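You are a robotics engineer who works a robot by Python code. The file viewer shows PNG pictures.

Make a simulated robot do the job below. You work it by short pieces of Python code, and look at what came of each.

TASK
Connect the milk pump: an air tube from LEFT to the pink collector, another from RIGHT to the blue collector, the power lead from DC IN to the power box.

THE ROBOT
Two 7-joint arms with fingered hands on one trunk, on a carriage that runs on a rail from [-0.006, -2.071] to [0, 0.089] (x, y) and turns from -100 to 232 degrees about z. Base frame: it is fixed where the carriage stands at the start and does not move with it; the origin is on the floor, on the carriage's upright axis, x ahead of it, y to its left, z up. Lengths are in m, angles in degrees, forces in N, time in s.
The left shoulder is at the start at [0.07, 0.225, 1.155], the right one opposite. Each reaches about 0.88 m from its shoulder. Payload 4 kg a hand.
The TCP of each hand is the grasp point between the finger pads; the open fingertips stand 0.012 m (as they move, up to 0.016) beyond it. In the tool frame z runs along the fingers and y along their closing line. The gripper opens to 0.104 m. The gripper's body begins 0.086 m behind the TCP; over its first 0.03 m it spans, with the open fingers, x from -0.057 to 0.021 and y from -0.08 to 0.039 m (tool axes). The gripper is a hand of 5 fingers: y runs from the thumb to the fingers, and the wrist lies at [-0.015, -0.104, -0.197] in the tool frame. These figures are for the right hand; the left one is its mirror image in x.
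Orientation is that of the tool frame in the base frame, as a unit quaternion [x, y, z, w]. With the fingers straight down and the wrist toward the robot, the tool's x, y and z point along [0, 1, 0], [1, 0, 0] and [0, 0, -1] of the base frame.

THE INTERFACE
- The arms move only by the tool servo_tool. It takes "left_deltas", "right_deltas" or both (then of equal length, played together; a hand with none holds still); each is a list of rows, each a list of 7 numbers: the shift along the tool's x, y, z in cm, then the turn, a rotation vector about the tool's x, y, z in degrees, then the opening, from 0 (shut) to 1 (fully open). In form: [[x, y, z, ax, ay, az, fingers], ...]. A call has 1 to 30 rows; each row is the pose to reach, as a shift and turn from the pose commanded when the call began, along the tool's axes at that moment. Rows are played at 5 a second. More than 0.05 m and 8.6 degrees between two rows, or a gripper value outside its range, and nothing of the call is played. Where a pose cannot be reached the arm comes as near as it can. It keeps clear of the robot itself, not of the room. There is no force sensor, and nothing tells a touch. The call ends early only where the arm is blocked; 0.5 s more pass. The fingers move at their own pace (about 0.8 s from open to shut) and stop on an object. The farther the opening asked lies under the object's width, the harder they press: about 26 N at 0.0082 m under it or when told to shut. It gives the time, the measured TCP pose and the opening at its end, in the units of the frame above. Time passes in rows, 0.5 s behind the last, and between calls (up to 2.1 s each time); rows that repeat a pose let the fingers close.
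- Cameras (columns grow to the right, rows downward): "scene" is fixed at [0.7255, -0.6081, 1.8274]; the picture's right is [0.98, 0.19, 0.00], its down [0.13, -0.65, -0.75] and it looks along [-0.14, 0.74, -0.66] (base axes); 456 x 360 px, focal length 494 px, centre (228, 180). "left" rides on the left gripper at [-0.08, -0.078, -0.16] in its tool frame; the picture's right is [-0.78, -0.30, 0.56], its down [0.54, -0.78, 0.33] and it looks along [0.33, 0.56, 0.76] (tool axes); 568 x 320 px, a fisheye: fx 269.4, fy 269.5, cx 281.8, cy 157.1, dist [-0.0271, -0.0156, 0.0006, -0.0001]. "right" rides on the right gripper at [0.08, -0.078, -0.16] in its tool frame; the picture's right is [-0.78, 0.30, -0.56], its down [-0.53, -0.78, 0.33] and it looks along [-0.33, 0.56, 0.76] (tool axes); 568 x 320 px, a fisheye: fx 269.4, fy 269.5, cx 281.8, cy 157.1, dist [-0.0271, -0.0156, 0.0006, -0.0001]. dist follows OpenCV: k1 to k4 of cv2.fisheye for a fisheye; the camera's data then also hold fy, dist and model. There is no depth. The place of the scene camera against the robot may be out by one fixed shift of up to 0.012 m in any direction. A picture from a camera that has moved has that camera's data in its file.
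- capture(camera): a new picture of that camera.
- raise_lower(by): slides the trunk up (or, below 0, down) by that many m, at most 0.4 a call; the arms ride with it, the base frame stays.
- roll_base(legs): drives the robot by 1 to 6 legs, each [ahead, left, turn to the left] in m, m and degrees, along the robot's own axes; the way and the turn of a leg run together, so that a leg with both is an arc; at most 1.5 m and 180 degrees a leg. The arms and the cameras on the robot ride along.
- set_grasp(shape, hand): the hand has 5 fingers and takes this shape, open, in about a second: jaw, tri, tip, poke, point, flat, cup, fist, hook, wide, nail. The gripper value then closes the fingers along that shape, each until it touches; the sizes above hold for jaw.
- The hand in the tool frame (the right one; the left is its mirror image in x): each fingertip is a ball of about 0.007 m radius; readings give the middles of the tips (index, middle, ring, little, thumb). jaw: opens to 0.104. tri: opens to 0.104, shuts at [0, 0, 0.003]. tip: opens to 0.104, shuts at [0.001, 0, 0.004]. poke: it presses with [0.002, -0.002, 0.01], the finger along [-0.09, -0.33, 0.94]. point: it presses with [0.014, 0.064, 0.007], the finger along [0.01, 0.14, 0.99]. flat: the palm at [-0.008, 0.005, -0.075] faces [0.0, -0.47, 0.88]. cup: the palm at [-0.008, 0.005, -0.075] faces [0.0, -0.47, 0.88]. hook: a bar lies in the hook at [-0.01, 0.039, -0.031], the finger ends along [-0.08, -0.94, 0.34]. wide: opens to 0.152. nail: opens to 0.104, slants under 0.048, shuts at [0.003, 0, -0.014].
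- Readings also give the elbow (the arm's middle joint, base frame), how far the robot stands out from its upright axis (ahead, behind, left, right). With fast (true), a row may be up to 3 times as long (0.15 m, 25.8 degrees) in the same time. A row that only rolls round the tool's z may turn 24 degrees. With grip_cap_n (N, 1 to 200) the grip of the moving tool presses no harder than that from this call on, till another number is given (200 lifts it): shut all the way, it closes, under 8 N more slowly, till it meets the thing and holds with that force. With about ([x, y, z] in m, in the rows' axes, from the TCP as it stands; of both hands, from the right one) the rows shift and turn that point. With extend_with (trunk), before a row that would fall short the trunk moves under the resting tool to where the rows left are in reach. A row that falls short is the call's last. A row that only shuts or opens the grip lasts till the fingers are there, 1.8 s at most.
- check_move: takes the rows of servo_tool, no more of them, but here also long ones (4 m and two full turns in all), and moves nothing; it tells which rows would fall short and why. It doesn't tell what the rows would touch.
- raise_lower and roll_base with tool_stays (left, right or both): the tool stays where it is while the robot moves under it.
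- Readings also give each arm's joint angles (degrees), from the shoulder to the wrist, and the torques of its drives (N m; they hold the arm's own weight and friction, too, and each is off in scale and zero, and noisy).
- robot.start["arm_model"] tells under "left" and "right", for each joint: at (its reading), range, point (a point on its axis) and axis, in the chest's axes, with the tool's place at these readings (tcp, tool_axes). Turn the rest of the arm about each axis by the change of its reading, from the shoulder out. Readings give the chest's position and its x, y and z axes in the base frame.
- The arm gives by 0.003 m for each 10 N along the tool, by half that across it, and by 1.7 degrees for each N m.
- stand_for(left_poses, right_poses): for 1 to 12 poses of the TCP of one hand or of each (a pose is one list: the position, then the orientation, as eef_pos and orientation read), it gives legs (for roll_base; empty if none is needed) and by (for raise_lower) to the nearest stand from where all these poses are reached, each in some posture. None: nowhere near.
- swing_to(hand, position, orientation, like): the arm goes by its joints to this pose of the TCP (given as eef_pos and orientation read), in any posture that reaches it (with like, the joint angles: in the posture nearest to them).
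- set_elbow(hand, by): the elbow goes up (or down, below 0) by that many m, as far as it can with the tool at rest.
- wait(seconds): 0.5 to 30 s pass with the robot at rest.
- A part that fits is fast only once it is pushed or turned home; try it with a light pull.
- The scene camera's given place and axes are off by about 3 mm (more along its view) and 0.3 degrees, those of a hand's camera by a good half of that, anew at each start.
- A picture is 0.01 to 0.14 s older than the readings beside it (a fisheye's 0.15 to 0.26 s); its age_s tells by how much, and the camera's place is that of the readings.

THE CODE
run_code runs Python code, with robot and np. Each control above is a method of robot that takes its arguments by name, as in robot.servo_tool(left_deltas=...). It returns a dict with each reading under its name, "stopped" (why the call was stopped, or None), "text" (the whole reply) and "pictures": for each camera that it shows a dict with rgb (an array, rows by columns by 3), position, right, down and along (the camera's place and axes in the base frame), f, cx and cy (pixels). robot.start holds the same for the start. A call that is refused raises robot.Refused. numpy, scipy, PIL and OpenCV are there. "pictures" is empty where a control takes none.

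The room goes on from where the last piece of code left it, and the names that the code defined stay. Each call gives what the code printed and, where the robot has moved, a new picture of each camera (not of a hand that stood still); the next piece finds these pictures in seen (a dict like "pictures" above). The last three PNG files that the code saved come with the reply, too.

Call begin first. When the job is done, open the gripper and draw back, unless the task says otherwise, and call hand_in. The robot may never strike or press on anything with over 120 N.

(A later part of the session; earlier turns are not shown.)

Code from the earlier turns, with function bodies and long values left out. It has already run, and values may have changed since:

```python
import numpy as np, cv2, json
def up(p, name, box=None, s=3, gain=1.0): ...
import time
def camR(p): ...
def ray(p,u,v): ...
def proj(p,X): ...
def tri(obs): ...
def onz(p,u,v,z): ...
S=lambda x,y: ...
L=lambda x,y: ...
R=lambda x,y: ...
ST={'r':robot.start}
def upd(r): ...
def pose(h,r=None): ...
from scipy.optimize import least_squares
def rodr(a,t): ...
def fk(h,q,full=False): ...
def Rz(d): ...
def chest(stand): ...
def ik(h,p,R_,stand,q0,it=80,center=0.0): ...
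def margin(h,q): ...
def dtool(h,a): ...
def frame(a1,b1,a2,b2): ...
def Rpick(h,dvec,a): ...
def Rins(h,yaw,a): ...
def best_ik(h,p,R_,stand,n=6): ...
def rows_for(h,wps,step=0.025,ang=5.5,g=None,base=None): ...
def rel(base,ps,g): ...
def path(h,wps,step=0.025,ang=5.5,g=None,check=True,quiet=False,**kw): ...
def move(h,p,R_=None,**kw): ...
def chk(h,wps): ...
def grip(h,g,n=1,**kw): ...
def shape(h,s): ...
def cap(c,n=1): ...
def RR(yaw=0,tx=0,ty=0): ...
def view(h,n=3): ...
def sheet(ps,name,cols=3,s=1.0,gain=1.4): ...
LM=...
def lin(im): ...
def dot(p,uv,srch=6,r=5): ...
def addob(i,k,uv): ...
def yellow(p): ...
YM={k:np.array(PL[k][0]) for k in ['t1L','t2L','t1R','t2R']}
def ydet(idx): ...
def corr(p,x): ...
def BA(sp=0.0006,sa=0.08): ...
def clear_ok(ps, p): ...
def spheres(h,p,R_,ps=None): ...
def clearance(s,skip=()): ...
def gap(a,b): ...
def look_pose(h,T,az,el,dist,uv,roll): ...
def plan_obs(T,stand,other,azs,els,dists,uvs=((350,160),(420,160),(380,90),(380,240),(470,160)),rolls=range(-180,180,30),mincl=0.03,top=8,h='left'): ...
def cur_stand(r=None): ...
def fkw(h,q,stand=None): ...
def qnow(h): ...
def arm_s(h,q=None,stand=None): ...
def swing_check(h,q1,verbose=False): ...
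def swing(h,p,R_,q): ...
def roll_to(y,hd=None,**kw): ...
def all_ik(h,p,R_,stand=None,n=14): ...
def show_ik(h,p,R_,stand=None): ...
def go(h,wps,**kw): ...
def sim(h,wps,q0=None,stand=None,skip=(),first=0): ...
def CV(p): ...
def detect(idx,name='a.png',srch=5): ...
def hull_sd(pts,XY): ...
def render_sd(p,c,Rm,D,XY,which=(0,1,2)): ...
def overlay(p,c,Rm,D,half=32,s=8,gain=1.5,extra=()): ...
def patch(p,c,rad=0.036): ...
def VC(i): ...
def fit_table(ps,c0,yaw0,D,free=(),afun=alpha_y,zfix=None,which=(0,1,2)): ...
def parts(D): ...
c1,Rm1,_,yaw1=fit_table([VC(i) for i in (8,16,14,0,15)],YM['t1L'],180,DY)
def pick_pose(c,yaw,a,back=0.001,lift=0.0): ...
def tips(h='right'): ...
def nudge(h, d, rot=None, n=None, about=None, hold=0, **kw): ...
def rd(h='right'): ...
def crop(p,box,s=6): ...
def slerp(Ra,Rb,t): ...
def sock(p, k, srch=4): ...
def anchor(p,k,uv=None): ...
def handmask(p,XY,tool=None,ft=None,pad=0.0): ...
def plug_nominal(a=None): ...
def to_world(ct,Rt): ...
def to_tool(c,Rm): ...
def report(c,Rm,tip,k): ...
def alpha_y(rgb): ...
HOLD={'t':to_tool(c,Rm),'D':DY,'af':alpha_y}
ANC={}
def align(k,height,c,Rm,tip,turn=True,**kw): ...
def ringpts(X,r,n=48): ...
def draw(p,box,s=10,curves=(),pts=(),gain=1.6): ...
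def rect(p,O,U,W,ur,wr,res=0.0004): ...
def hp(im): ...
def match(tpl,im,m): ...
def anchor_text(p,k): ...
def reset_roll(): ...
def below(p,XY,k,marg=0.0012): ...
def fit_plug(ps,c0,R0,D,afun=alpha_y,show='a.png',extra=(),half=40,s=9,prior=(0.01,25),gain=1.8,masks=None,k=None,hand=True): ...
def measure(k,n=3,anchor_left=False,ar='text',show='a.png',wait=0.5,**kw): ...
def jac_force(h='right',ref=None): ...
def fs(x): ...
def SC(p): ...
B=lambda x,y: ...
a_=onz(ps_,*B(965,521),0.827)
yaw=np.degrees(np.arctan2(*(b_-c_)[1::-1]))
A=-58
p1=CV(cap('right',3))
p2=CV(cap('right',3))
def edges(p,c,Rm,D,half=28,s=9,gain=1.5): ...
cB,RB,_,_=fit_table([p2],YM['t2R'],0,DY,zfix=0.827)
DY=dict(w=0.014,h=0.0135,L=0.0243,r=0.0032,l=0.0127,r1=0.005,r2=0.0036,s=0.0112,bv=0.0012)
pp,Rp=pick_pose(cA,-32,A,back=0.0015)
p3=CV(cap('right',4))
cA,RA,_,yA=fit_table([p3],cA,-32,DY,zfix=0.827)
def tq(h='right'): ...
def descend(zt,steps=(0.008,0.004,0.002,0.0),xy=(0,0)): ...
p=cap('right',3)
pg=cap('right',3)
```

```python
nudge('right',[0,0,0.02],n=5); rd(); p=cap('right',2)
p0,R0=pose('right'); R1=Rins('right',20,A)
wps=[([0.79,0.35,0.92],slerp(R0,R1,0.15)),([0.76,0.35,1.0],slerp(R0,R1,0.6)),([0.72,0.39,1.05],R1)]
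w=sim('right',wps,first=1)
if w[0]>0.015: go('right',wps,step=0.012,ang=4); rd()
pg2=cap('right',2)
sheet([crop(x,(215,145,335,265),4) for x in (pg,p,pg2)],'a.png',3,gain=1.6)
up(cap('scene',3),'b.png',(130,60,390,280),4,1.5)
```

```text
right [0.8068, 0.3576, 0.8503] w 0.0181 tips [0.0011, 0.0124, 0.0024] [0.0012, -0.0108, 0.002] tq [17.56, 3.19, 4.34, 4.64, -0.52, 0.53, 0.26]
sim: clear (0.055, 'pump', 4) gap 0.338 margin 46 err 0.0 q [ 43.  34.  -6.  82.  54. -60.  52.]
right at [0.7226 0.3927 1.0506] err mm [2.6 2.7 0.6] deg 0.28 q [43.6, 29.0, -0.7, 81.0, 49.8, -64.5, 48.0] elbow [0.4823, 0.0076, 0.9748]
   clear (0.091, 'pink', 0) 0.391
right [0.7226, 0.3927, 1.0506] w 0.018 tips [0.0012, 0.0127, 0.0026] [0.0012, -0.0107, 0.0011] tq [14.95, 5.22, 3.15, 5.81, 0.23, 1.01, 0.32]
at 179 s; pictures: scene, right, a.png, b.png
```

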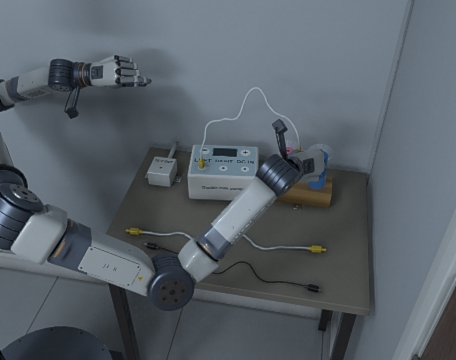

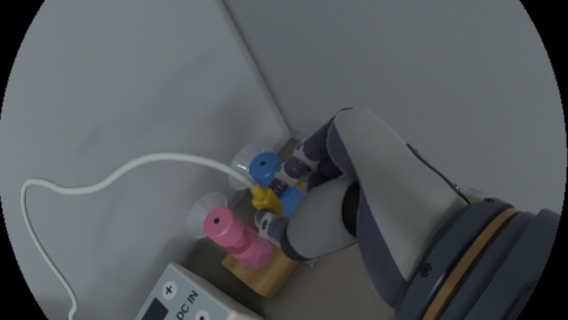

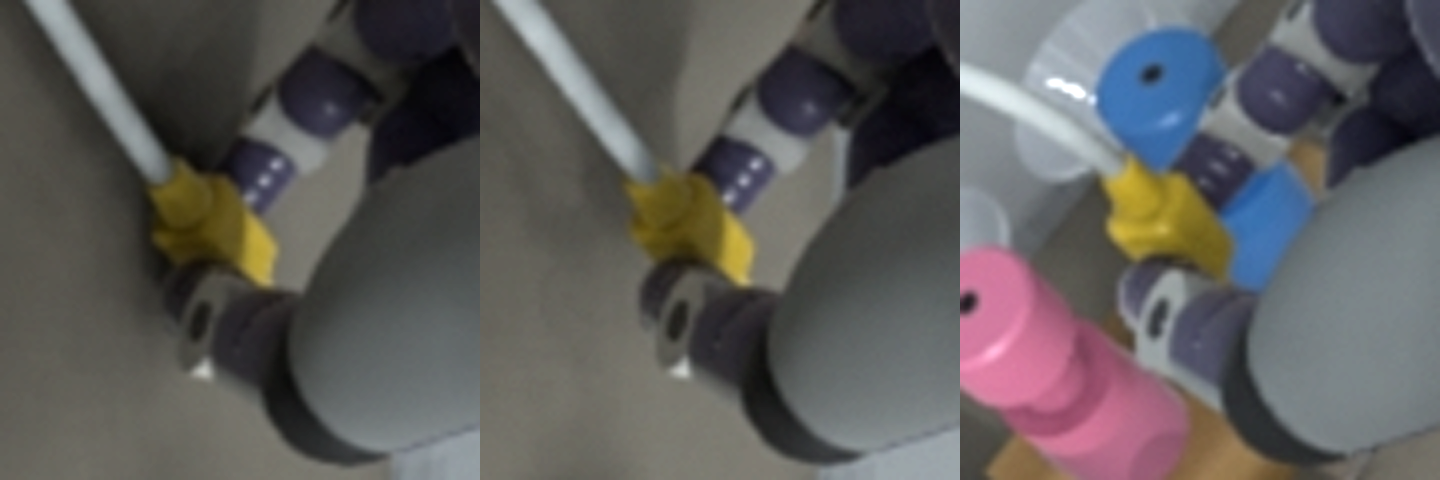

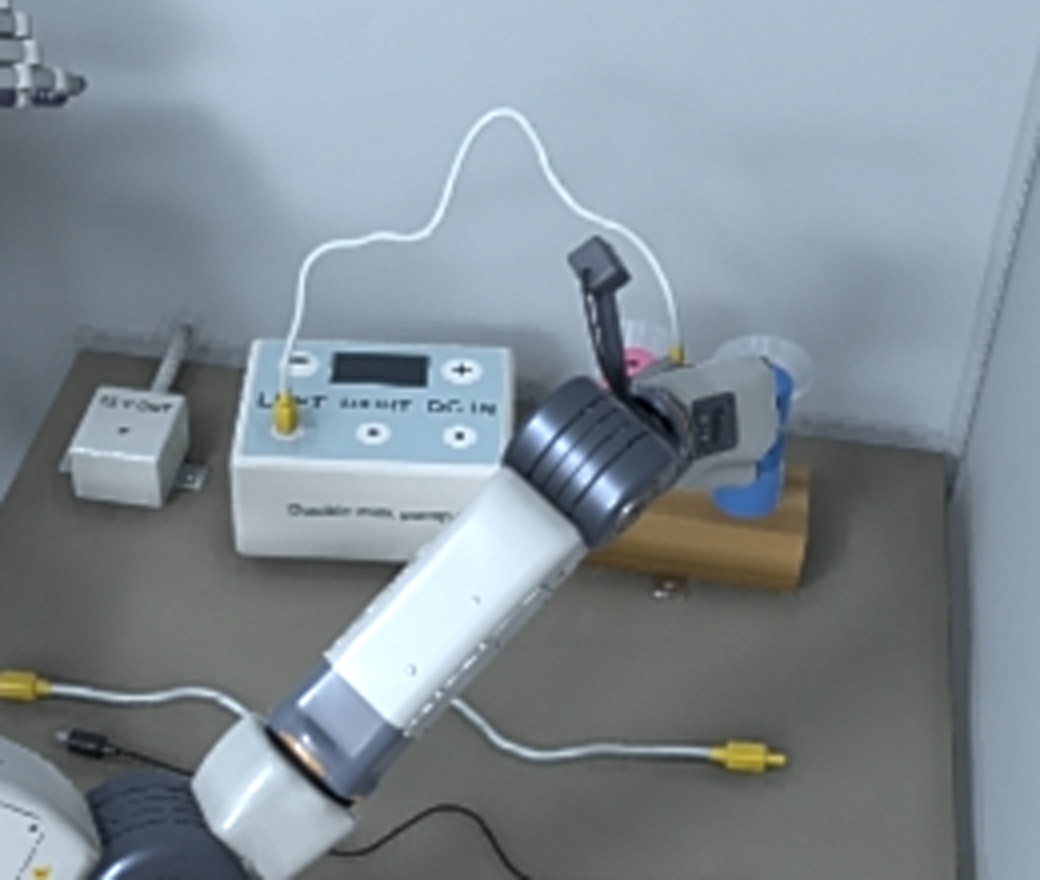

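```python
R1=Rins('right',25,A)
go('right',[(LM['pink']+[0,-0.004,0.062],R1)],step=0.012); rd()
upd(robot.wait(seconds=0.5)); pr=cap('right',3); ps_=SC(cap('scene',3))
up(ps_,'b.png',(130,60,390,280),4,1.5); up(pr,'a.png',(200,130,340,270),6,1.5)
TUBE1=np.array([[0.453,0.456,0.94,0.015],[0.453,0.458,0.98,0.02],[0.455,0.465,1.02,0.025],[0.48,0.48,1.06,0.035],[0.52,0.5,1.07,0.04],[0.55,0.52,1.13,0.05],[0.62,0.52,1.14,0.05]])
other=np.vstack([arm_s('right'),arm_s('right')-[0,0,0.05,0],TUBE1])
res=plan_obs(LM['pink']+[0,0,0.012],cur_stand(),other,[192,200,208],[8,15],[0.24,0.30,0.36],uvs=((380,160),(450,160),(450,100),(430,230),(370,70)),rolls=range(-180,180,20),top=14)
```

```text
right at [0.6897 0.4904 1.0435] err mm [-2.1979 -2.3163  0.7638] deg 0.52 q [52.0, 19.8, -7.8, 69.1, 46.1, -59.6, 45.5] elbow [0.4738, 0.0756, 0.994]
   clear (0.036, 'pink', 1) 0.342
right [0.6897, 0.4904, 1.0435] w 0.0179 tips [0.0012, 0.0127, 0.0026] [0.0012, -0.0107, 0.0011] tq [18.28, 2.27, 2.54, 6.08, 0.23, 1.12, 0.17]
66 200 8 0.36 (450, 100) 140 (0.065, 'wallY', 6) 0.069 [ 68.  11. -75. 102. -10. -41. -38.] [0.523 0.389 1.144]
65 200 8 0.36 (430, 230) 120 (0.061, 'wallY', 6) 0.064 [ 67.  12. -68.  95.  34. -27. -51.] [0.543 0.382 1.102]
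65 192 8 0.36 (450, 100) 160 (0.06, 'wallY', 6) 0.067 [ 63.  15. -70. 104.  13. -30. -79.] [0.515 0.374 1.122]
64 192 15 0.36 (450, 100) 160 (0.059, 'wallY', 6) 0.076 [ 69.  12. -67. 100.  30. -37. -88.] [0.532 0.378 1.145]
64 192 8 0.36 (370, 70) -140 (0.069, 'wallY', 6) 0.059 [  65.   11.  -87.   99.  -15.  -43. -105.] [0.526 0.354 1.05 ]
63 192 15 0.36 (370, 70) -160 (0.064, 'wallY', 6) 0.063 [ 72.   9. -81.  99.   5. -48. -98.] [0.539 0.374 1.106]
63 200 8 0.36 (450, 100) -120 (0.074, 'table', 1) 0.079 [  76.    5. -102.   98.    8.  -55. -123.] [0.523 0.315 0.959]
62 200 15 0.36 (450, 160) 140 (0.066, 'wallY', 6) 0.062 [ 107.    8. -108.   95.    8.  -29.    1.] [0.553 0.379 1.139]
62 192 15 0.36 (370, 70) -140 (0.057, 'wallY', 6) 0.059 [  75.   11.  -89.  100.    3.  -46. -109.] [0.534 0.356 1.073]
62 192 8 0.36 (430, 230) 140 (0.068, 'wallY', 6) 0.055 [  63.   12.  -62.   95. -120.   38.   84.] [0.53  0.378 1.078]
61 208 8 0.36 (430, 230) 100 (0.053, 'wallY', 6) 0.062 [ 73.  12. -79.  96. -10. -31.  15.] [0.547 0.391 1.116]
61 192 15 0.36 (430, 230) 140 (0.056, 'wallY', 6) 0.063 [ 73.  10. -66.  89.  69. -41. -92.] [0.542 0.381 1.099]
61 200 15 0.36 (430, 230) 120 (0.057, 'wallY', 6) 0.064 [ 75.  10. -69.  90.  48. -32. -53.] [0.556 0.387 1.123]
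61 192 8 0.36 (430, 230) -180 (0.055, 'wallY', 6) 0.069 [  76.   11.  -84.   96.   45.  -46. -100.] [0.525 0.358 1.012]
at 183 s; pictures: scene, right, b.png, a.png
```

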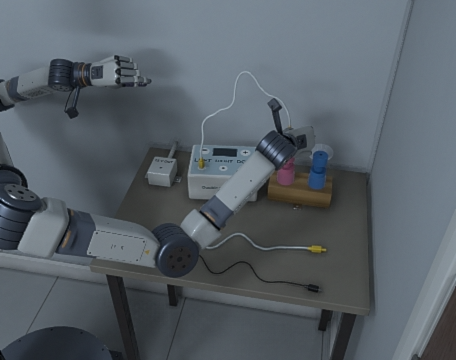

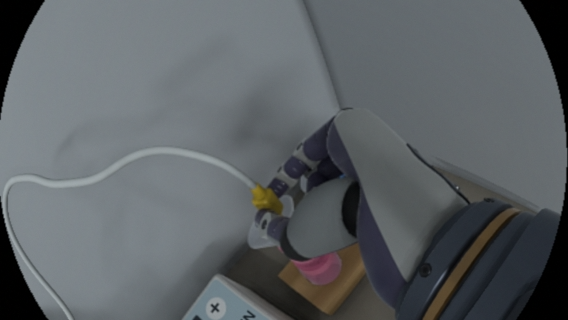

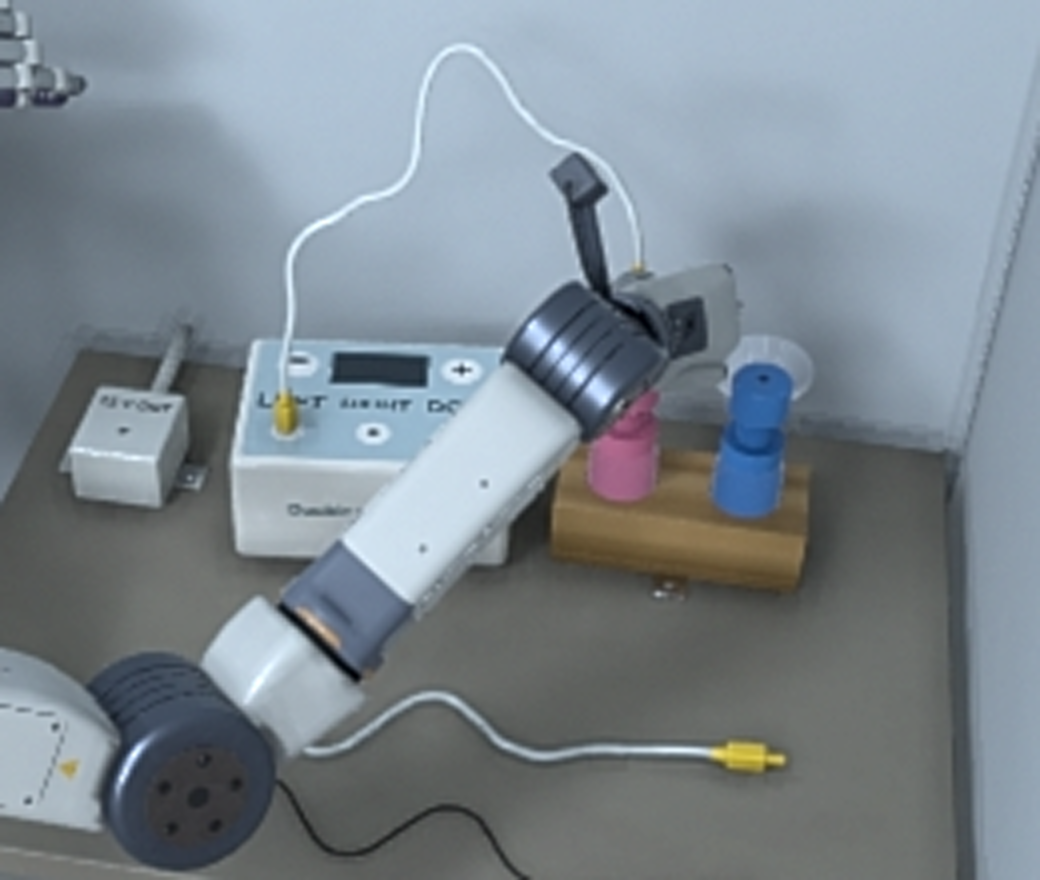

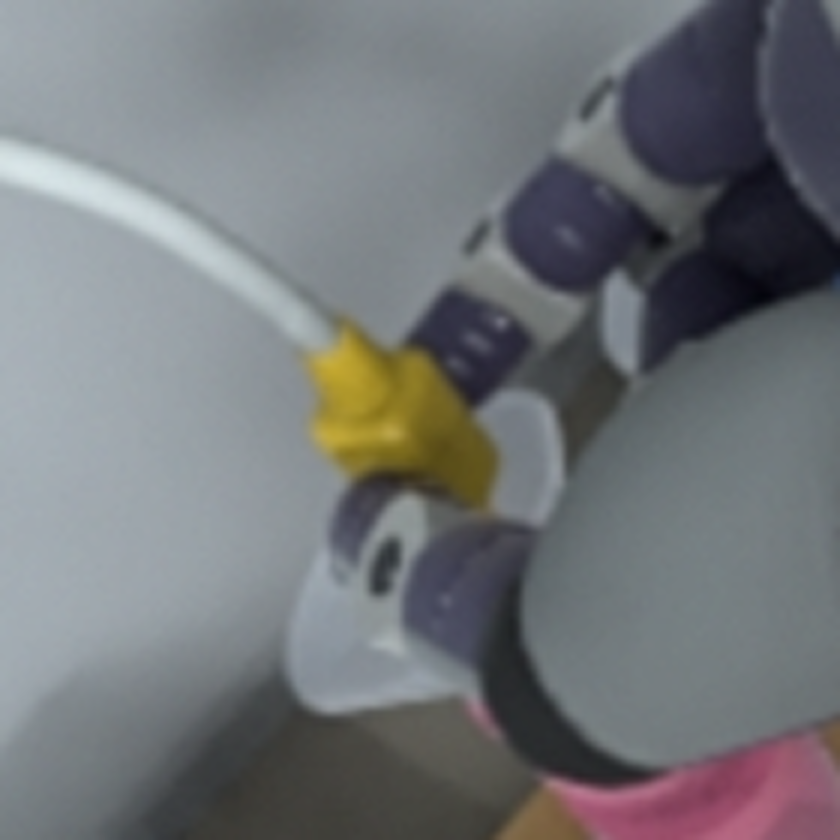

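```python
for r in [r for r in res if r[3]<0.33][:14]: print(round(r[0]),*r[1:9],r[9].round(3))
print(qnow('left'),pose('left')[0])
```

```text
46 200 8 0.3 (450, 160) 140 (0.07, 'wallY', 6) 0.034 [ 77.   6. -82.  85.   7. -26. -37.] [0.593 0.394 1.109]
43 200 8 0.3 (450, 100) 140 (0.091, 'pump', 5) 0.034 [ 64.   3. -68.  88.  -8. -31. -46.] [0.579 0.409 1.135]
42 208 15 0.3 (450, 100) -100 (0.054, 'pump', 1) 0.065 [  85.   -8. -109.   79.   29.  -59. -139.] [0.577 0.34  0.937]
41 200 15 0.3 (370, 70) -100 (0.04, 'pump', 1) 0.039 [  82.   -1. -107.   81.    1.  -45. -127.] [0.59  0.353 0.986]
41 208 8 0.3 (450, 160) 120 (0.097, 'wallY', 6) 0.032 [ 68.   1. -72.  84. -10. -35. -18.] [0.593 0.415 1.124]
40 200 8 0.3 (380, 160) 140 (0.093, 'pump', 5) 0.034 [ 70.  -0. -71.  79.  17. -41. -55.] [0.6   0.433 1.076]
39 208 8 0.3 (370, 70) -100 (0.049, 'pump', 1) 0.055 [  69.   -8. -101.   70.  -14.  -53. -128.] [0.612 0.341 0.968]
39 200 15 0.3 (450, 160) -140 (0.081, 'pump', 1) 0.041 [  84.   -4.  -98.   80.   37.  -51. -118.] [0.588 0.346 0.986]
38 200 8 0.3 (450, 100) -120 (0.059, 'pump', 2) 0.032 [  78.   -1. -104.   83.   11.  -45. -122.] [0.578 0.335 0.951]
36 200 8 0.3 (370, 70) -120 (0.059, 'pump', 2) 0.032 [  70.   -3.  -97.   78.  -17.  -45. -111.] [0.6   0.347 1.005]
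36 200 15 0.3 (370, 70) -120 (0.073, 'pump', 1) 0.031 [  78.   -2.  -99.   80.   -0.  -47. -116.] [0.602 0.348 1.021]
36 200 15 0.3 (380, 160) -140 (0.059, 'pump', 1) 0.041 [  81.   -8.  -96.   74.   21.  -58. -108.] [0.604 0.389 1.008]
36 200 15 0.3 (430, 230) -140 (0.045, 'pump', 0) 0.042 [  83.   -8.  -96.   73.   43.  -63. -119.] [0.579 0.379 0.959]
34 208 8 0.3 (450, 160) -120 (0.055, 'table', 1) 0.046 [  73.  -12.  -98.   71.   17.  -63. -124.] [0.597 0.351 0.935]
[ 44.5  50.8 -39.3 132.   32.5 -26.4  -8.8] [0.296  0.4958 1.1543]
at 183 s; pictures: none, as the robot has not moved
```

```python
def simo(h,wps,extra):
    q=qnow(h); g=9
    for p,R_ in rows_for(h,wps,0.02,6):
        q,e,ps=ik(h,p,R_,cur_stand(),q,it=16,center=0.1); g=min(g,gap(spheres(h,p,R_,ps),extra))
    print('  gap to tubes',round(g,3)); return g
po,Ro=look_pose('left',LM['pink']+[0,0,0.012],199,10,0.35,(450,100),140); print(po)
p0,R0=pose('left')
wps=[([0.36,0.39,1.17],slerp(R0,Ro,0.5)),([0.45,0.375,1.16],Ro),(po,Ro)]
w=sim('left',wps); g=simo('left',wps,TUBE1)
if min(*w,g)>0.03:
    go('left',wps[:1]); print(ST['r']['left_elbow']); go('left',wps[1:],step=0.018)
upd(robot.wait(seconds=0.5)); pl=cap('left',4)
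up(pl,'a.png',(380,40,520,160),8,1.5)
```

```text
[0.5358 0.3968 1.1488]
sim: clear (0.035, 'wallY', 6) gap 0.08 margin 8 err 0.0 q [ 68.  10. -72. 100.  -3. -39. -44.]
  gap to tubes 0.059
left at [0.3596 0.3881 1.1682] err mm [-0.4 -1.9 -1.8] deg 0.29 q [55.4, 28.2, -56.5, 135.7, 8.2, -51.6, -25.5] elbow [-0.0656, 0.5311, 1.0099]
   clear (0.04, 'wallY', 6) 0.232
[-0.0656, 0.5311, 1.0099]
left at [0.5366 0.395  1.1499] err mm [ 0.7549 -1.7937  1.1074] deg 0.33 q [68.1, 9.8, -71.6, 99.6, -2.2, -38.4, -44.0] elbow [0.0527, 0.5021, 1.058]
   clear (0.066, 'wallY', 6) 0.082
at 188 s; pictures: scene, left, a.png
```

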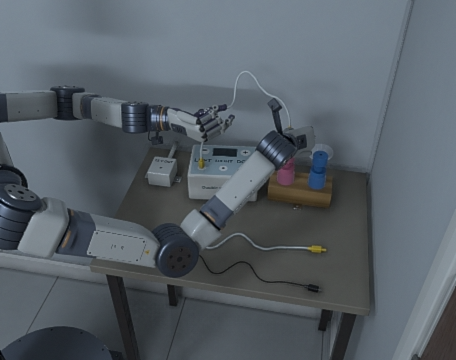

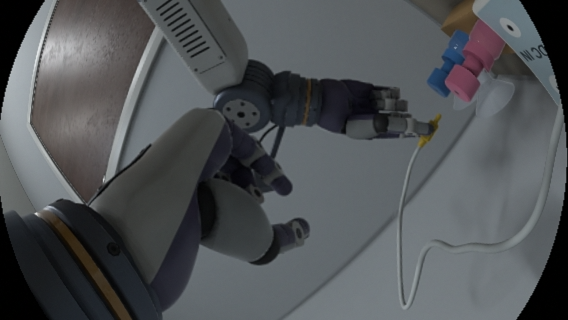

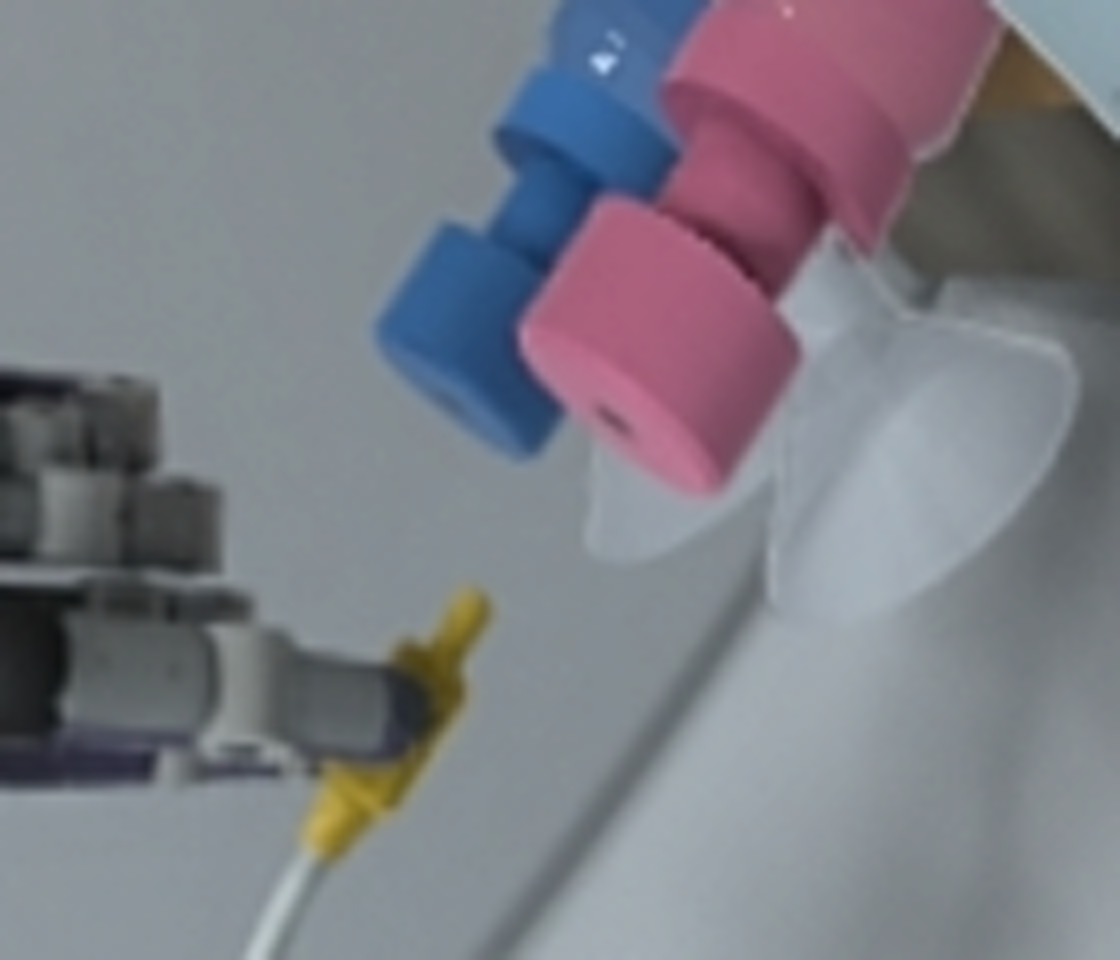

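```python
def dark_centroid(p,X,rad):
    uv=proj(p,X); g=lin(p['rgb']).max(2); ring=proj(p,ringpts(X,rad,24))-uv; u,v=int(round(uv[0])),int(round(uv[1]))
    g=np.pad(g,30,mode='edge'); yy,xx=np.mgrid[v-24:v+25,u-24:u+25]; pt=g[yy+30,xx+30].ravel(); XY=np.stack([xx.ravel(),yy.ravel()],1); c=uv.copy()
    for it in range(8):
        sd=hull_sd(ring+c,XY); bg=np.median(pt[(sd>-1.2)&(sd<0.3)]); wt=np.clip(0.75*bg-pt,0,None)*(sd<0); c=(wt[:,None]*XY).sum(0)/wt.sum()
    return c
X=onz(VC(17),174,97,0.918); print(X)
for it in range(2):
    ob=[(VC(i),*dark_centroid(VC(i),X,0.0095)) for i in (3,5,7,10,14,15,17,19)]; X,e=tri(ob); print(X,e)
PLUS=X
def localize(p,marks,sp=0.0008,sa=0.12,verbose=True):
    q0=CV(p)
    def f(x):
        q=corr(q0,x); return np.r_[np.concatenate([(proj(q,X)-uv)/s for X,uv,s in marks]),x[:3]/sp,x[3:]/np.radians(sa)]
    so=least_squares(f,np.zeros(6),x_scale=0.001); x=so.x
    if verbose: print('  localize mm',(x[:3]*1000).round(2),'deg',np.degrees(x[3:]).round(2),'res px',(so.fun[:2*len(marks)].reshape(-1,2)*np.array([m[2] for m in marks])[:,None]).round(2).tolist())
    return corr(q0,x)
q=CV(pg2); marks=[(LM[k],sock(q,k),0.2) for k in ('pink','blue')]+[(PLUS,dark_centroid(q,PLUS,0.0095),0.2)]
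q=localize(pg2,marks); print(proj(q,LM['DC']))
def anchor_plus(p,k):
    q=CV(p); return localize(p,[(PLUS,dark_centroid(q,PLUS,0.0095),0.25)])
HOLD['t']=plug_nominal(); ANC['L']=anchor(pl,'pink')
c,Rm,tip=measure('pink',ar=anchor_plus,half=32,s=11)
```

```text
[0.5652 0.5475 0.918 ]
[0.5644 0.5481 0.9171] [0.2, 0.3, 0.1, 0.2, 0.3, 0.1, 0.4, 0.5]
[0.5644 0.5481 0.9171] [0.2, 0.3, 0.1, 0.2, 0.3, 0.1, 0.4, 0.5]
  localize mm [-0.05  0.01 -0.07] deg [ 0.04  0.03 -0.18] res px [[-0.11, 0.09], [-0.06, -0.15], [0.21, 0.05]]
[201.9842 318.2661]
  anchor left pink [445.11  86.28] shift mm [-4.79 14.13 -3.06]
  localize mm [ 0.41 -0.05  0.15] deg [ 0.02  0.05 -0.03] res px [[0.05, -0.01]]
tip - socket mm [-3.54 -5.58 44.3 ] lean x,y deg [1.5 9.2] | in tool [ 4.  -3.1 -5.1] [-0.763  0.093  0.64 ]
at 188 s; pictures: scene, a.png
```

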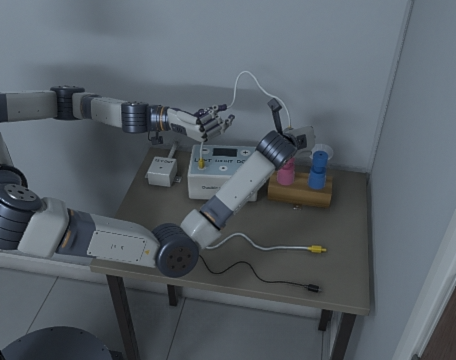

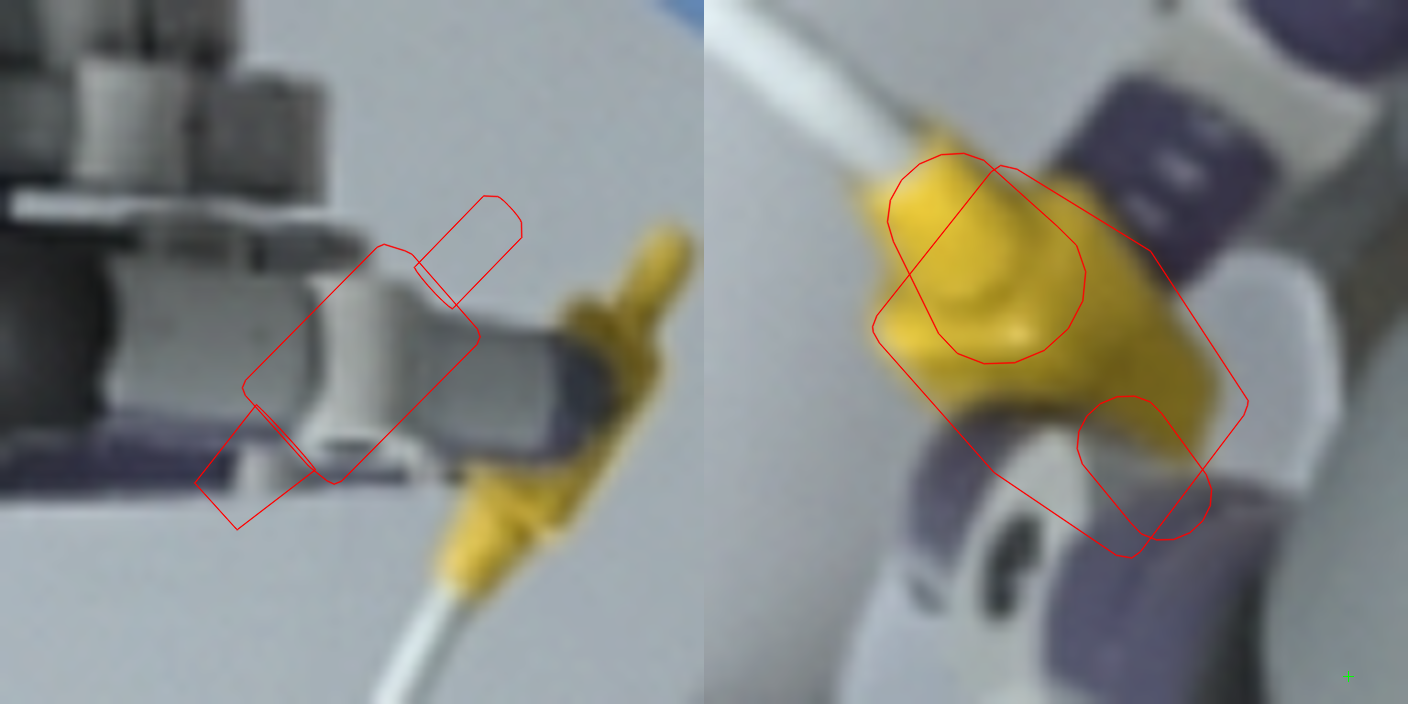

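```python
def sock(p,k,srch=3,uv0=None):
    X=LM[k]; uv=proj(p,X); g=lin(p['rgb']); g=g[...,2] if k=='blue' else g[...,0] if k=='pink' else g.max(2)
    ring=proj(p,ringpts(X,0.0062,24))-uv
    if uv0 is not None: uv=np.array(uv0,float); srch=1
    u,v=int(round(uv[0])),int(round(uv[1]))
    g=np.pad(g,30,mode='edge'); sc=cv2.GaussianBlur(g,(0,0),0.9)/cv2.GaussianBlur(g,(0,0),2.0)
    w=sc[v+30-srch:v+30+srch+1,u+30-srch:u+30+srch+1]; j,i=np.unravel_index(w.argmin(),w.shape); c=np.array([u-srch+i,v-srch+j],float)
    yy,xx=np.mgrid[v-14:v+15,u-14:u+15]; pt=g[yy+30,xx+30].ravel(); XY=np.stack([xx.ravel(),yy.ravel()],1)
    for it in range(3):
        sd=hull_sd(ring+c,XY); bg=np.median(pt[(sd>-0.3)&(sd<1.3)]); wt=np.clip(0.8*bg-pt,0,None)*(sd<0.5)
        if wt.sum()<=0: return None
        c=(wt[:,None]*XY).sum(0)/wt.sum()
    return c
def anchor(p,k,uv=None):
    q=CV(p); uv=sock(q,k) if uv is None else np.array(uv)
    o,d=ray(q,*uv); e=(LM[k]-o); e=e-d*(e@d); q['position']=q['position']+e; print('  anchor',p['cam'],k,np.round(uv,2),'shift mm',(e*1000).round(2))
    assert np.linalg.norm(e)<0.004,'anchor shift too large'
    return q
HOLD['t']=plug_nominal(); ANC['L']=anchor(pl,'pink')
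c,Rm,tip=measure('pink',ar=anchor_plus,half=32,s=11)
```

```text
code61:7: RuntimeWarning: invalid value encountered in divide
  g=np.pad(g,30,mode='edge'); sc=cv2.GaussianBlur(g,(0,0),0.9)/cv2.GaussianBlur(g,(0,0),2.0)
  anchor left pink [456.22  92.12] shift mm [ 0.36 -0.91  0.22]
  localize mm [ 0.4  -0.05  0.15] deg [ 0.02  0.05 -0.03] res px [[0.05, -0.01]]
tip - socket mm [-1.94 -2.25 35.82] lean x,y deg [1.2 0.8] | in tool [0.1 1.4 4. ] [-0.844  0.027  0.536]
at 189 s; pictures: scene, a.png
```

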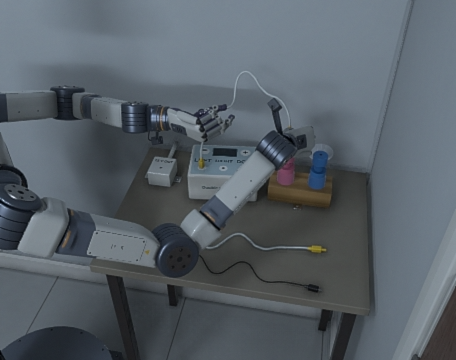

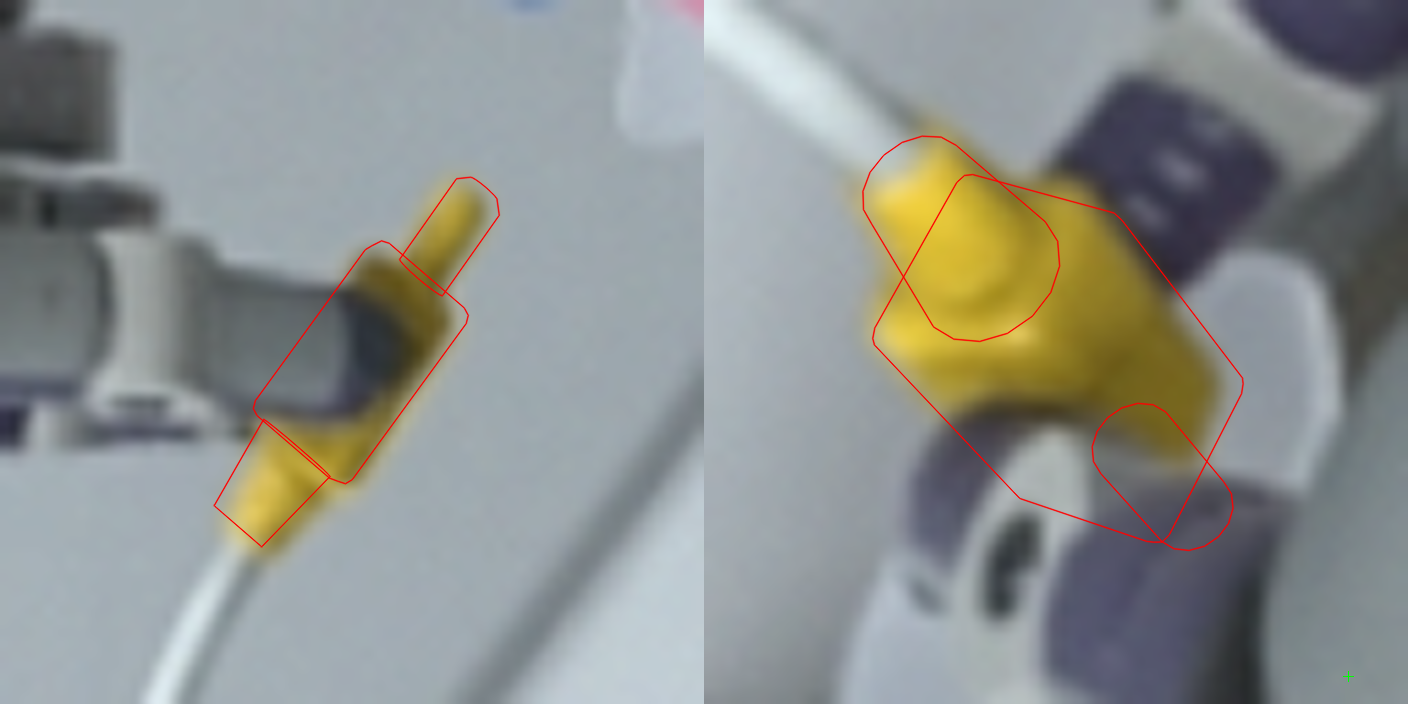

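```python
import warnings; warnings.filterwarnings('ignore')
def handmask(p,XY,tool=None,ft=None,pad=0.0):
    p0,R0=tool or pose('right'); ft=np.array(ft or ST['r']['right_fingertips']); m=np.zeros(len(XY),bool)
    side=(R0.T@(p['position']-p0))[1]
    if side>0: segs=[(ft[0],np.array([0.002,0.04,-0.045]),0.0092,0.012)]
    else: segs=[(ft[4],np.array([0.001,-0.032,-0.022]),0.0088,0.0115),(np.array([0.001,-0.032,-0.022]),np.array([0.0,-0.035,-0.05]),0.0115,0.014),(np.array([0.0,-0.035,-0.055]),np.array([0,-0.03,-0.09]),0.019,0.022)]
    for a,b,r0,r1 in segs:
        for t in np.linspace(0,1,10):
            X=R0@(a+(b-a)*t)+p0; uv=proj(p,X); rp=(r0+(r1-r0)*t+pad)*p['f']/np.linalg.norm(X-p['position']); m|=np.linalg.norm(XY-uv,axis=1)<rp
    return m
def showmask(p,c,af,half=32,s=8):
    uv=proj(p,c); yy,xx=np.mgrid[int(uv[1])-half:int(uv[1])+half,int(uv[0])-half:int(uv[0])+half]; XY=np.stack([xx.ravel(),yy.ravel()],1).astype(float)
    m=handmask(p,XY).reshape(xx.shape); im=p['rgb'][yy,xx].astype(float)*1.4; im[m]=im[m]*0.7+np.array([0,60,0]); al=af(p['rgb'])[yy,xx]
    return cv2.resize(np.vstack([np.clip(im,0,255),np.dstack([al*255]*3)]).astype(np.uint8),None,fx=s,fy=s,interpolation=cv2.INTER_NEAREST)
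def alpha_y(rgb):
    a=rgb.astype(np.float32); y=(a[...,0]+a[...,1])/2-a[...,2]; s=y/(a[...,:2].max(2)+8)
    core=((s>0.42)&(a[...,1]>0.62*a[...,0])&(y>12)).astype(np.float32); ce=cv2.erode(core,cv2.getStructuringElement(cv2.MORPH_CROSS,(3,3)))+0.02*core
    wf=cv2.GaussianBlur(ce,(0,0),1.3); yf=cv2.GaussianBlur(y*ce,(0,0),1.3)/(wf+1e-6)
    near=cv2.dilate(core,cv2.getStructuringElement(cv2.MORPH_ELLIPSE,(5,5))); out=(1-near)
    yb=np.clip(cv2.GaussianBlur(y*out,(0,0),1.5)/(cv2.GaussianBlur(out,(0,0),1.5)+1e-6),-40,25)
    al=np.clip((y-yb)/np.maximum(yf-yb,10),0,1)*near
    return np.where(cv2.erode(core,np.ones((3,3)))>0,1,al)
HOLD['af']=alpha_y
c,Rm,tip=measure('pink',ar=anchor_plus,half=32,s=11,wait=0); print(HOLD['t'][1])
sheet([showmask(p,c,alpha_y) for p in HOLD['last'][3:]],'b.png',2,gain=1)
```

```text
localize mm [ 0.4  -0.04  0.14] deg [ 0.02  0.05 -0.03] res px [[0.05, -0.01]]
tip - socket mm [-4.35 -2.71 36.06] lean x,y deg [-2.3 -0.6] | in tool [0.5 0.7 4.3] [-0.841 -0.039  0.54 ]
[[-0.8409 -0.0822 -0.5349]
 [-0.0395  0.9951 -0.0908]
 [ 0.5397 -0.0553 -0.84  ]]
at 189 s; pictures: a.png, b.png
```

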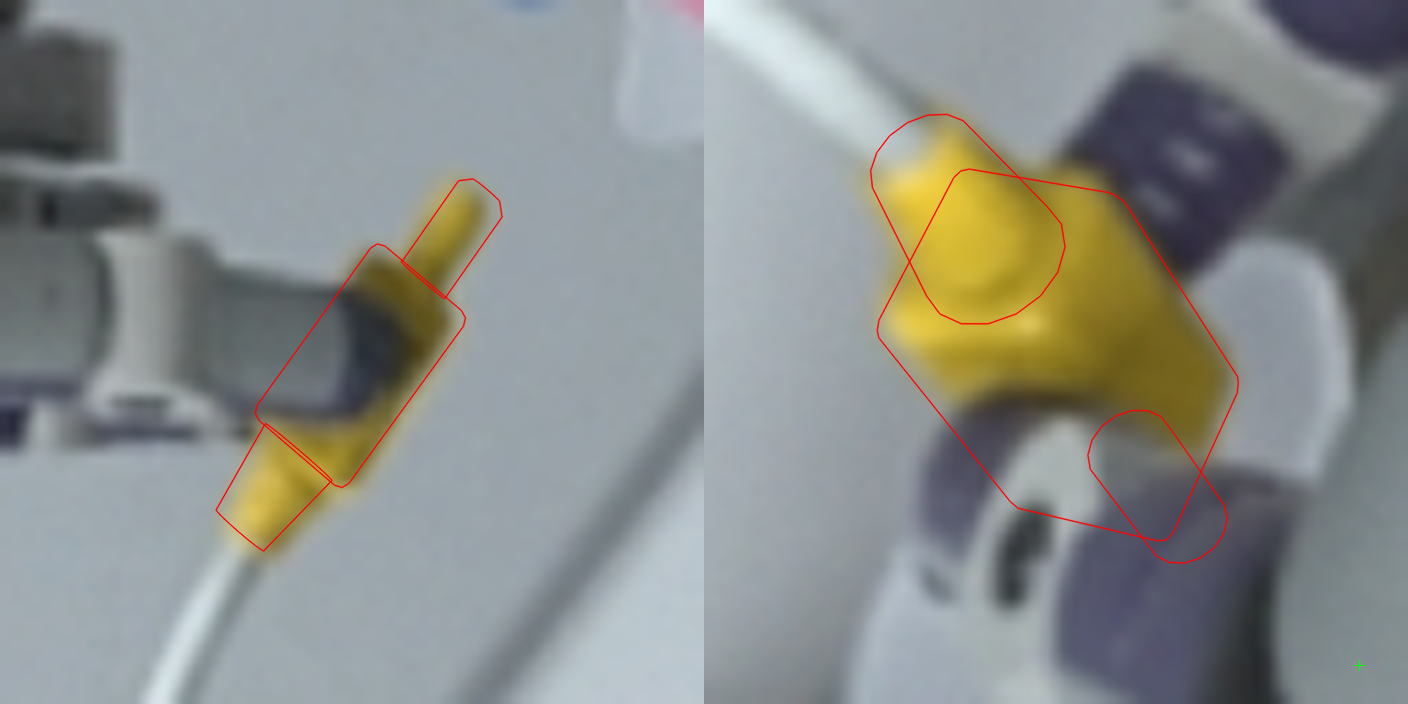

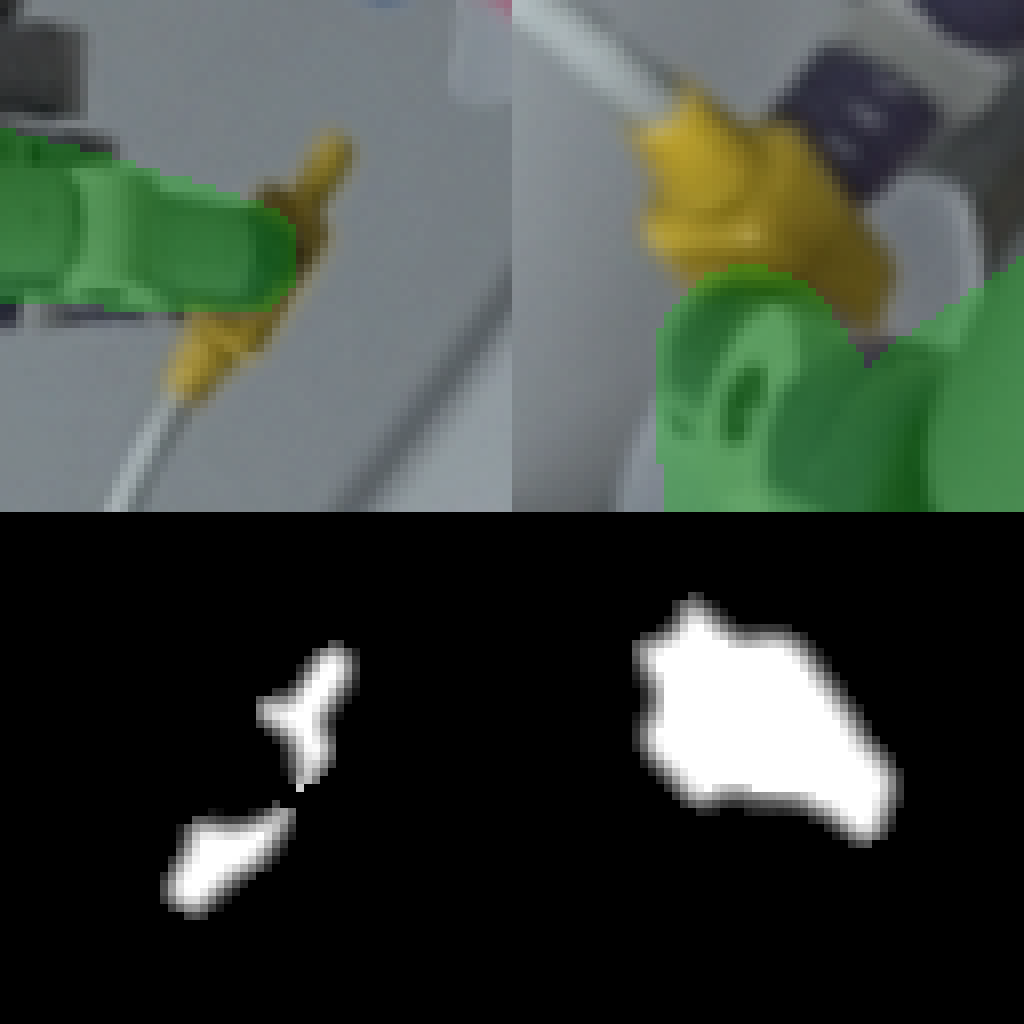

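```python
tipm=tip+[0.001,0,0]
align('pink',0.009,c,Rm,tipm,turn=False); rd()
c,Rm,tip=measure('pink',ar=anchor_plus,half=32,s=11,anchor_left=True); AL1=HOLD['last'][3]
other=np.vstack([arm_s('right'),arm_s('right')-[0,0,0.02,0],TUBE1])
res=plan_obs(LM['pink']+[0,0,0.008],cur_stand(),other,[192,200,208],[35,42],[0.30,0.35],uvs=((450,160),(450,100),(380,160)),rolls=range(100,181,20),top=10)
```

```text
shift [  3.3   2.7 -27.1] turn None
right [0.6931, 0.4934, 1.0146] w 0.0153 tips [0.0012, 0.0122, 0.0032] [0.0005, -0.0106, 0.0018] tq [17.4, 2.94, 1.78, 6.85, 0.25, 1.08, 0.17]
  anchor left pink [456.46  92.41] shift mm [ 0.56 -1.47  0.26]
  localize mm [1.04 0.4  0.1 ] deg [-0.03  0.11 -0.08] res px [[0.12, 0.04]]
tip - socket mm [-0.92  0.52  7.52] lean x,y deg [-2.8 -0.5] | in tool [0.9 1.  4.1] [-0.838 -0.046  0.544]
43 192 35 0.35 (450, 100) 180 (0.081, 'wallY', 6) 0.037 [  96.    2.  -81.   77.   78.  -45. -118.] [0.588 0.36  1.16 ]
40 192 35 0.35 (450, 100) 140 (0.148, 'wallY', 6) 0.042 [ 126.   -4. -127.   69.  -24.    5.   61.] [0.606 0.434 1.206]
37 200 35 0.35 (450, 160) 120 (0.09, 'wallY', 6) 0.03 [ 95.  -1. -75.  64.  68. -39. -57.] [0.613 0.44  1.192]
34 208 35 0.35 (450, 100) 120 (0.113, 'wallY', 6) 0.034 [ 91.  -6. -69.  67.  34. -53. -38.] [0.609 0.454 1.212]
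31 192 42 0.35 (450, 100) 140 (0.12, 'wallY', 6) 0.032 [ 96.  -7. -68.  52.  78. -48. -97.] [0.632 0.439 1.217]
26 208 42 0.35 (450, 100) 120 (0.148, 'wallY', 6) 0.033 [ 96. -13. -67.  49.  47. -52. -51.] [0.634 0.467 1.222]
at 191 s; pictures: scene, right, a.png
```

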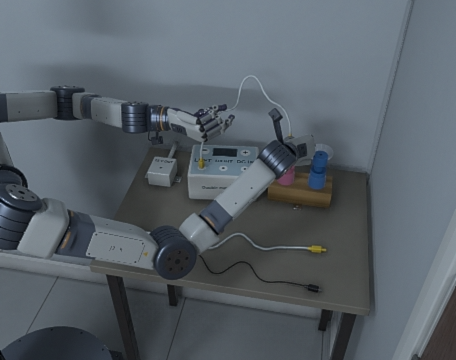

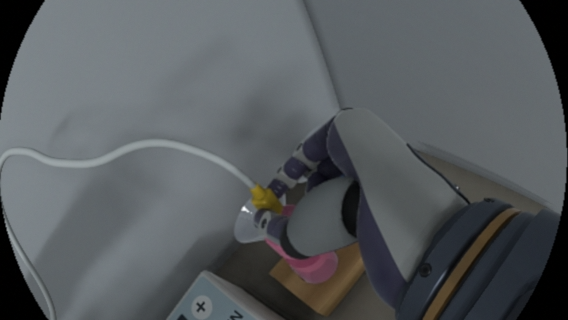

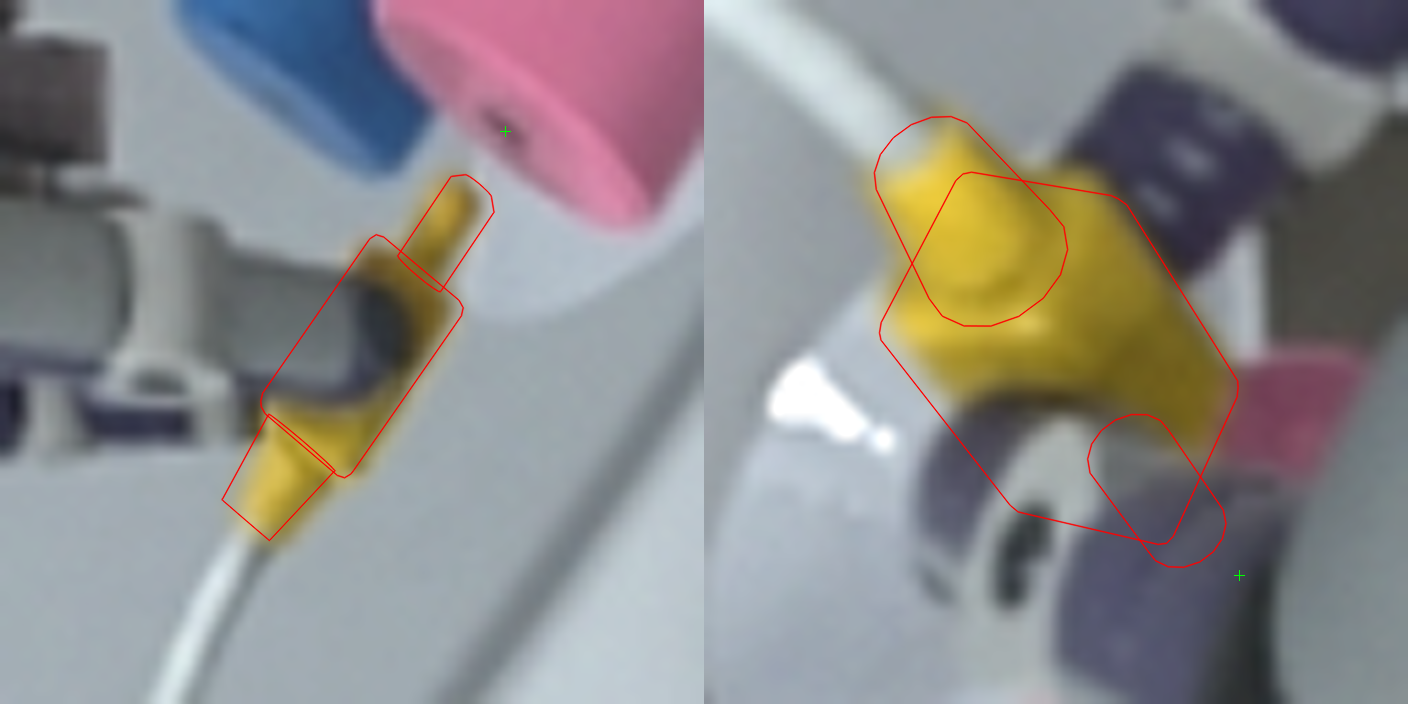

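```python
def tube_mask(p,c,Rm,D,XY,r=0.0042):
    a=np.linspace(0,2*np.pi,12,endpoint=False); cc=lambda x,r:np.stack([np.full(12,x),r*np.cos(a),r*np.sin(a)],1)
    x0=-D['L']/2-D['s']; pts=np.vstack([cc(x0+0.0012,r),cc(x0-0.02,r+0.002)])
    return hull_sd(proj(p,pts@Rm.T+c),XY)<0
sets=[(VC(11),YM['t2L'],183),(VC(12),YM['t2L'],183),(VC(13),YM['t2L'],183),(VC(8),YM['t2L'],183),(VC(8),YM['t1L'],181),(p1,cB,2.3),(p2,cB,2.3),(p3,cB,2.3),(VC(4),cB,2.3),(VC(5),cB,2.3),(VC(6),cB,2.3),(VC(23),c1,181)]
dat=[]
for p,c0,yw in sets:
    cc,RR_,_,_=fit_table([p],np.r_[c0[:2],0.8275],yw,DY,zfix=0.8275); RR_=Rz(yw)
    yy,xx=patch(p,cc,0.03); XY=np.stack([xx,yy],1).astype(float); a=alpha_y(p['rgb'])[yy,xx]; m=tube_mask(p,cc,RR_,DY,XY)
    if p is sets[-1][0]: m|=XY[:,0]>285
    dat.append((p,cc,RR_,XY,a,m))
keys=['w','h','L','r','l','r1','r2','s','bv']
def un(x): return {k:x[i]/1000 for i,k in enumerate(keys)},x[len(keys):].reshape(-1,2)/1000
def f(x):
    D,sh=un(x); r=[]
    for (p,cc,RR_,XY,a,m),s_ in zip(dat,sh):
        e=1/(1+np.exp(np.clip(render_sd(p,cc+np.r_[s_,0],RR_,D,XY)/0.42,-30,30)))-a; r.append(np.where(m,np.minimum(e,0),e))
    return np.concatenate(r)
t0=time.time(); so=least_squares(f,np.r_[[DY[k]*1000 for k in keys],np.full(2*len(dat),0.01)],max_nfev=15); Dn,sh=un(so.x); print({k:round(v*1000,2) for k,v in Dn.items()},time.time()-t0)
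sheet([overlay(d[0],d[1]+np.r_[s_,0],d[2],Dn,half=32,s=6,gain=1.4) for d,s_ in zip(dat,sh)],'a.png',4,gain=1)
```

```text
{'w': np.float64(14.46), 'h': np.float64(13.66), 'L': np.float64(25.72), 'r': np.float64(3.45), 'l': np.float64(11.54), 'r1': np.float64(5.99), 'r2': np.float64(3.21), 's': np.float64(10.73), 'bv': np.float64(2.71)} 16.12503457069397
at 191 s; pictures: a.png
```

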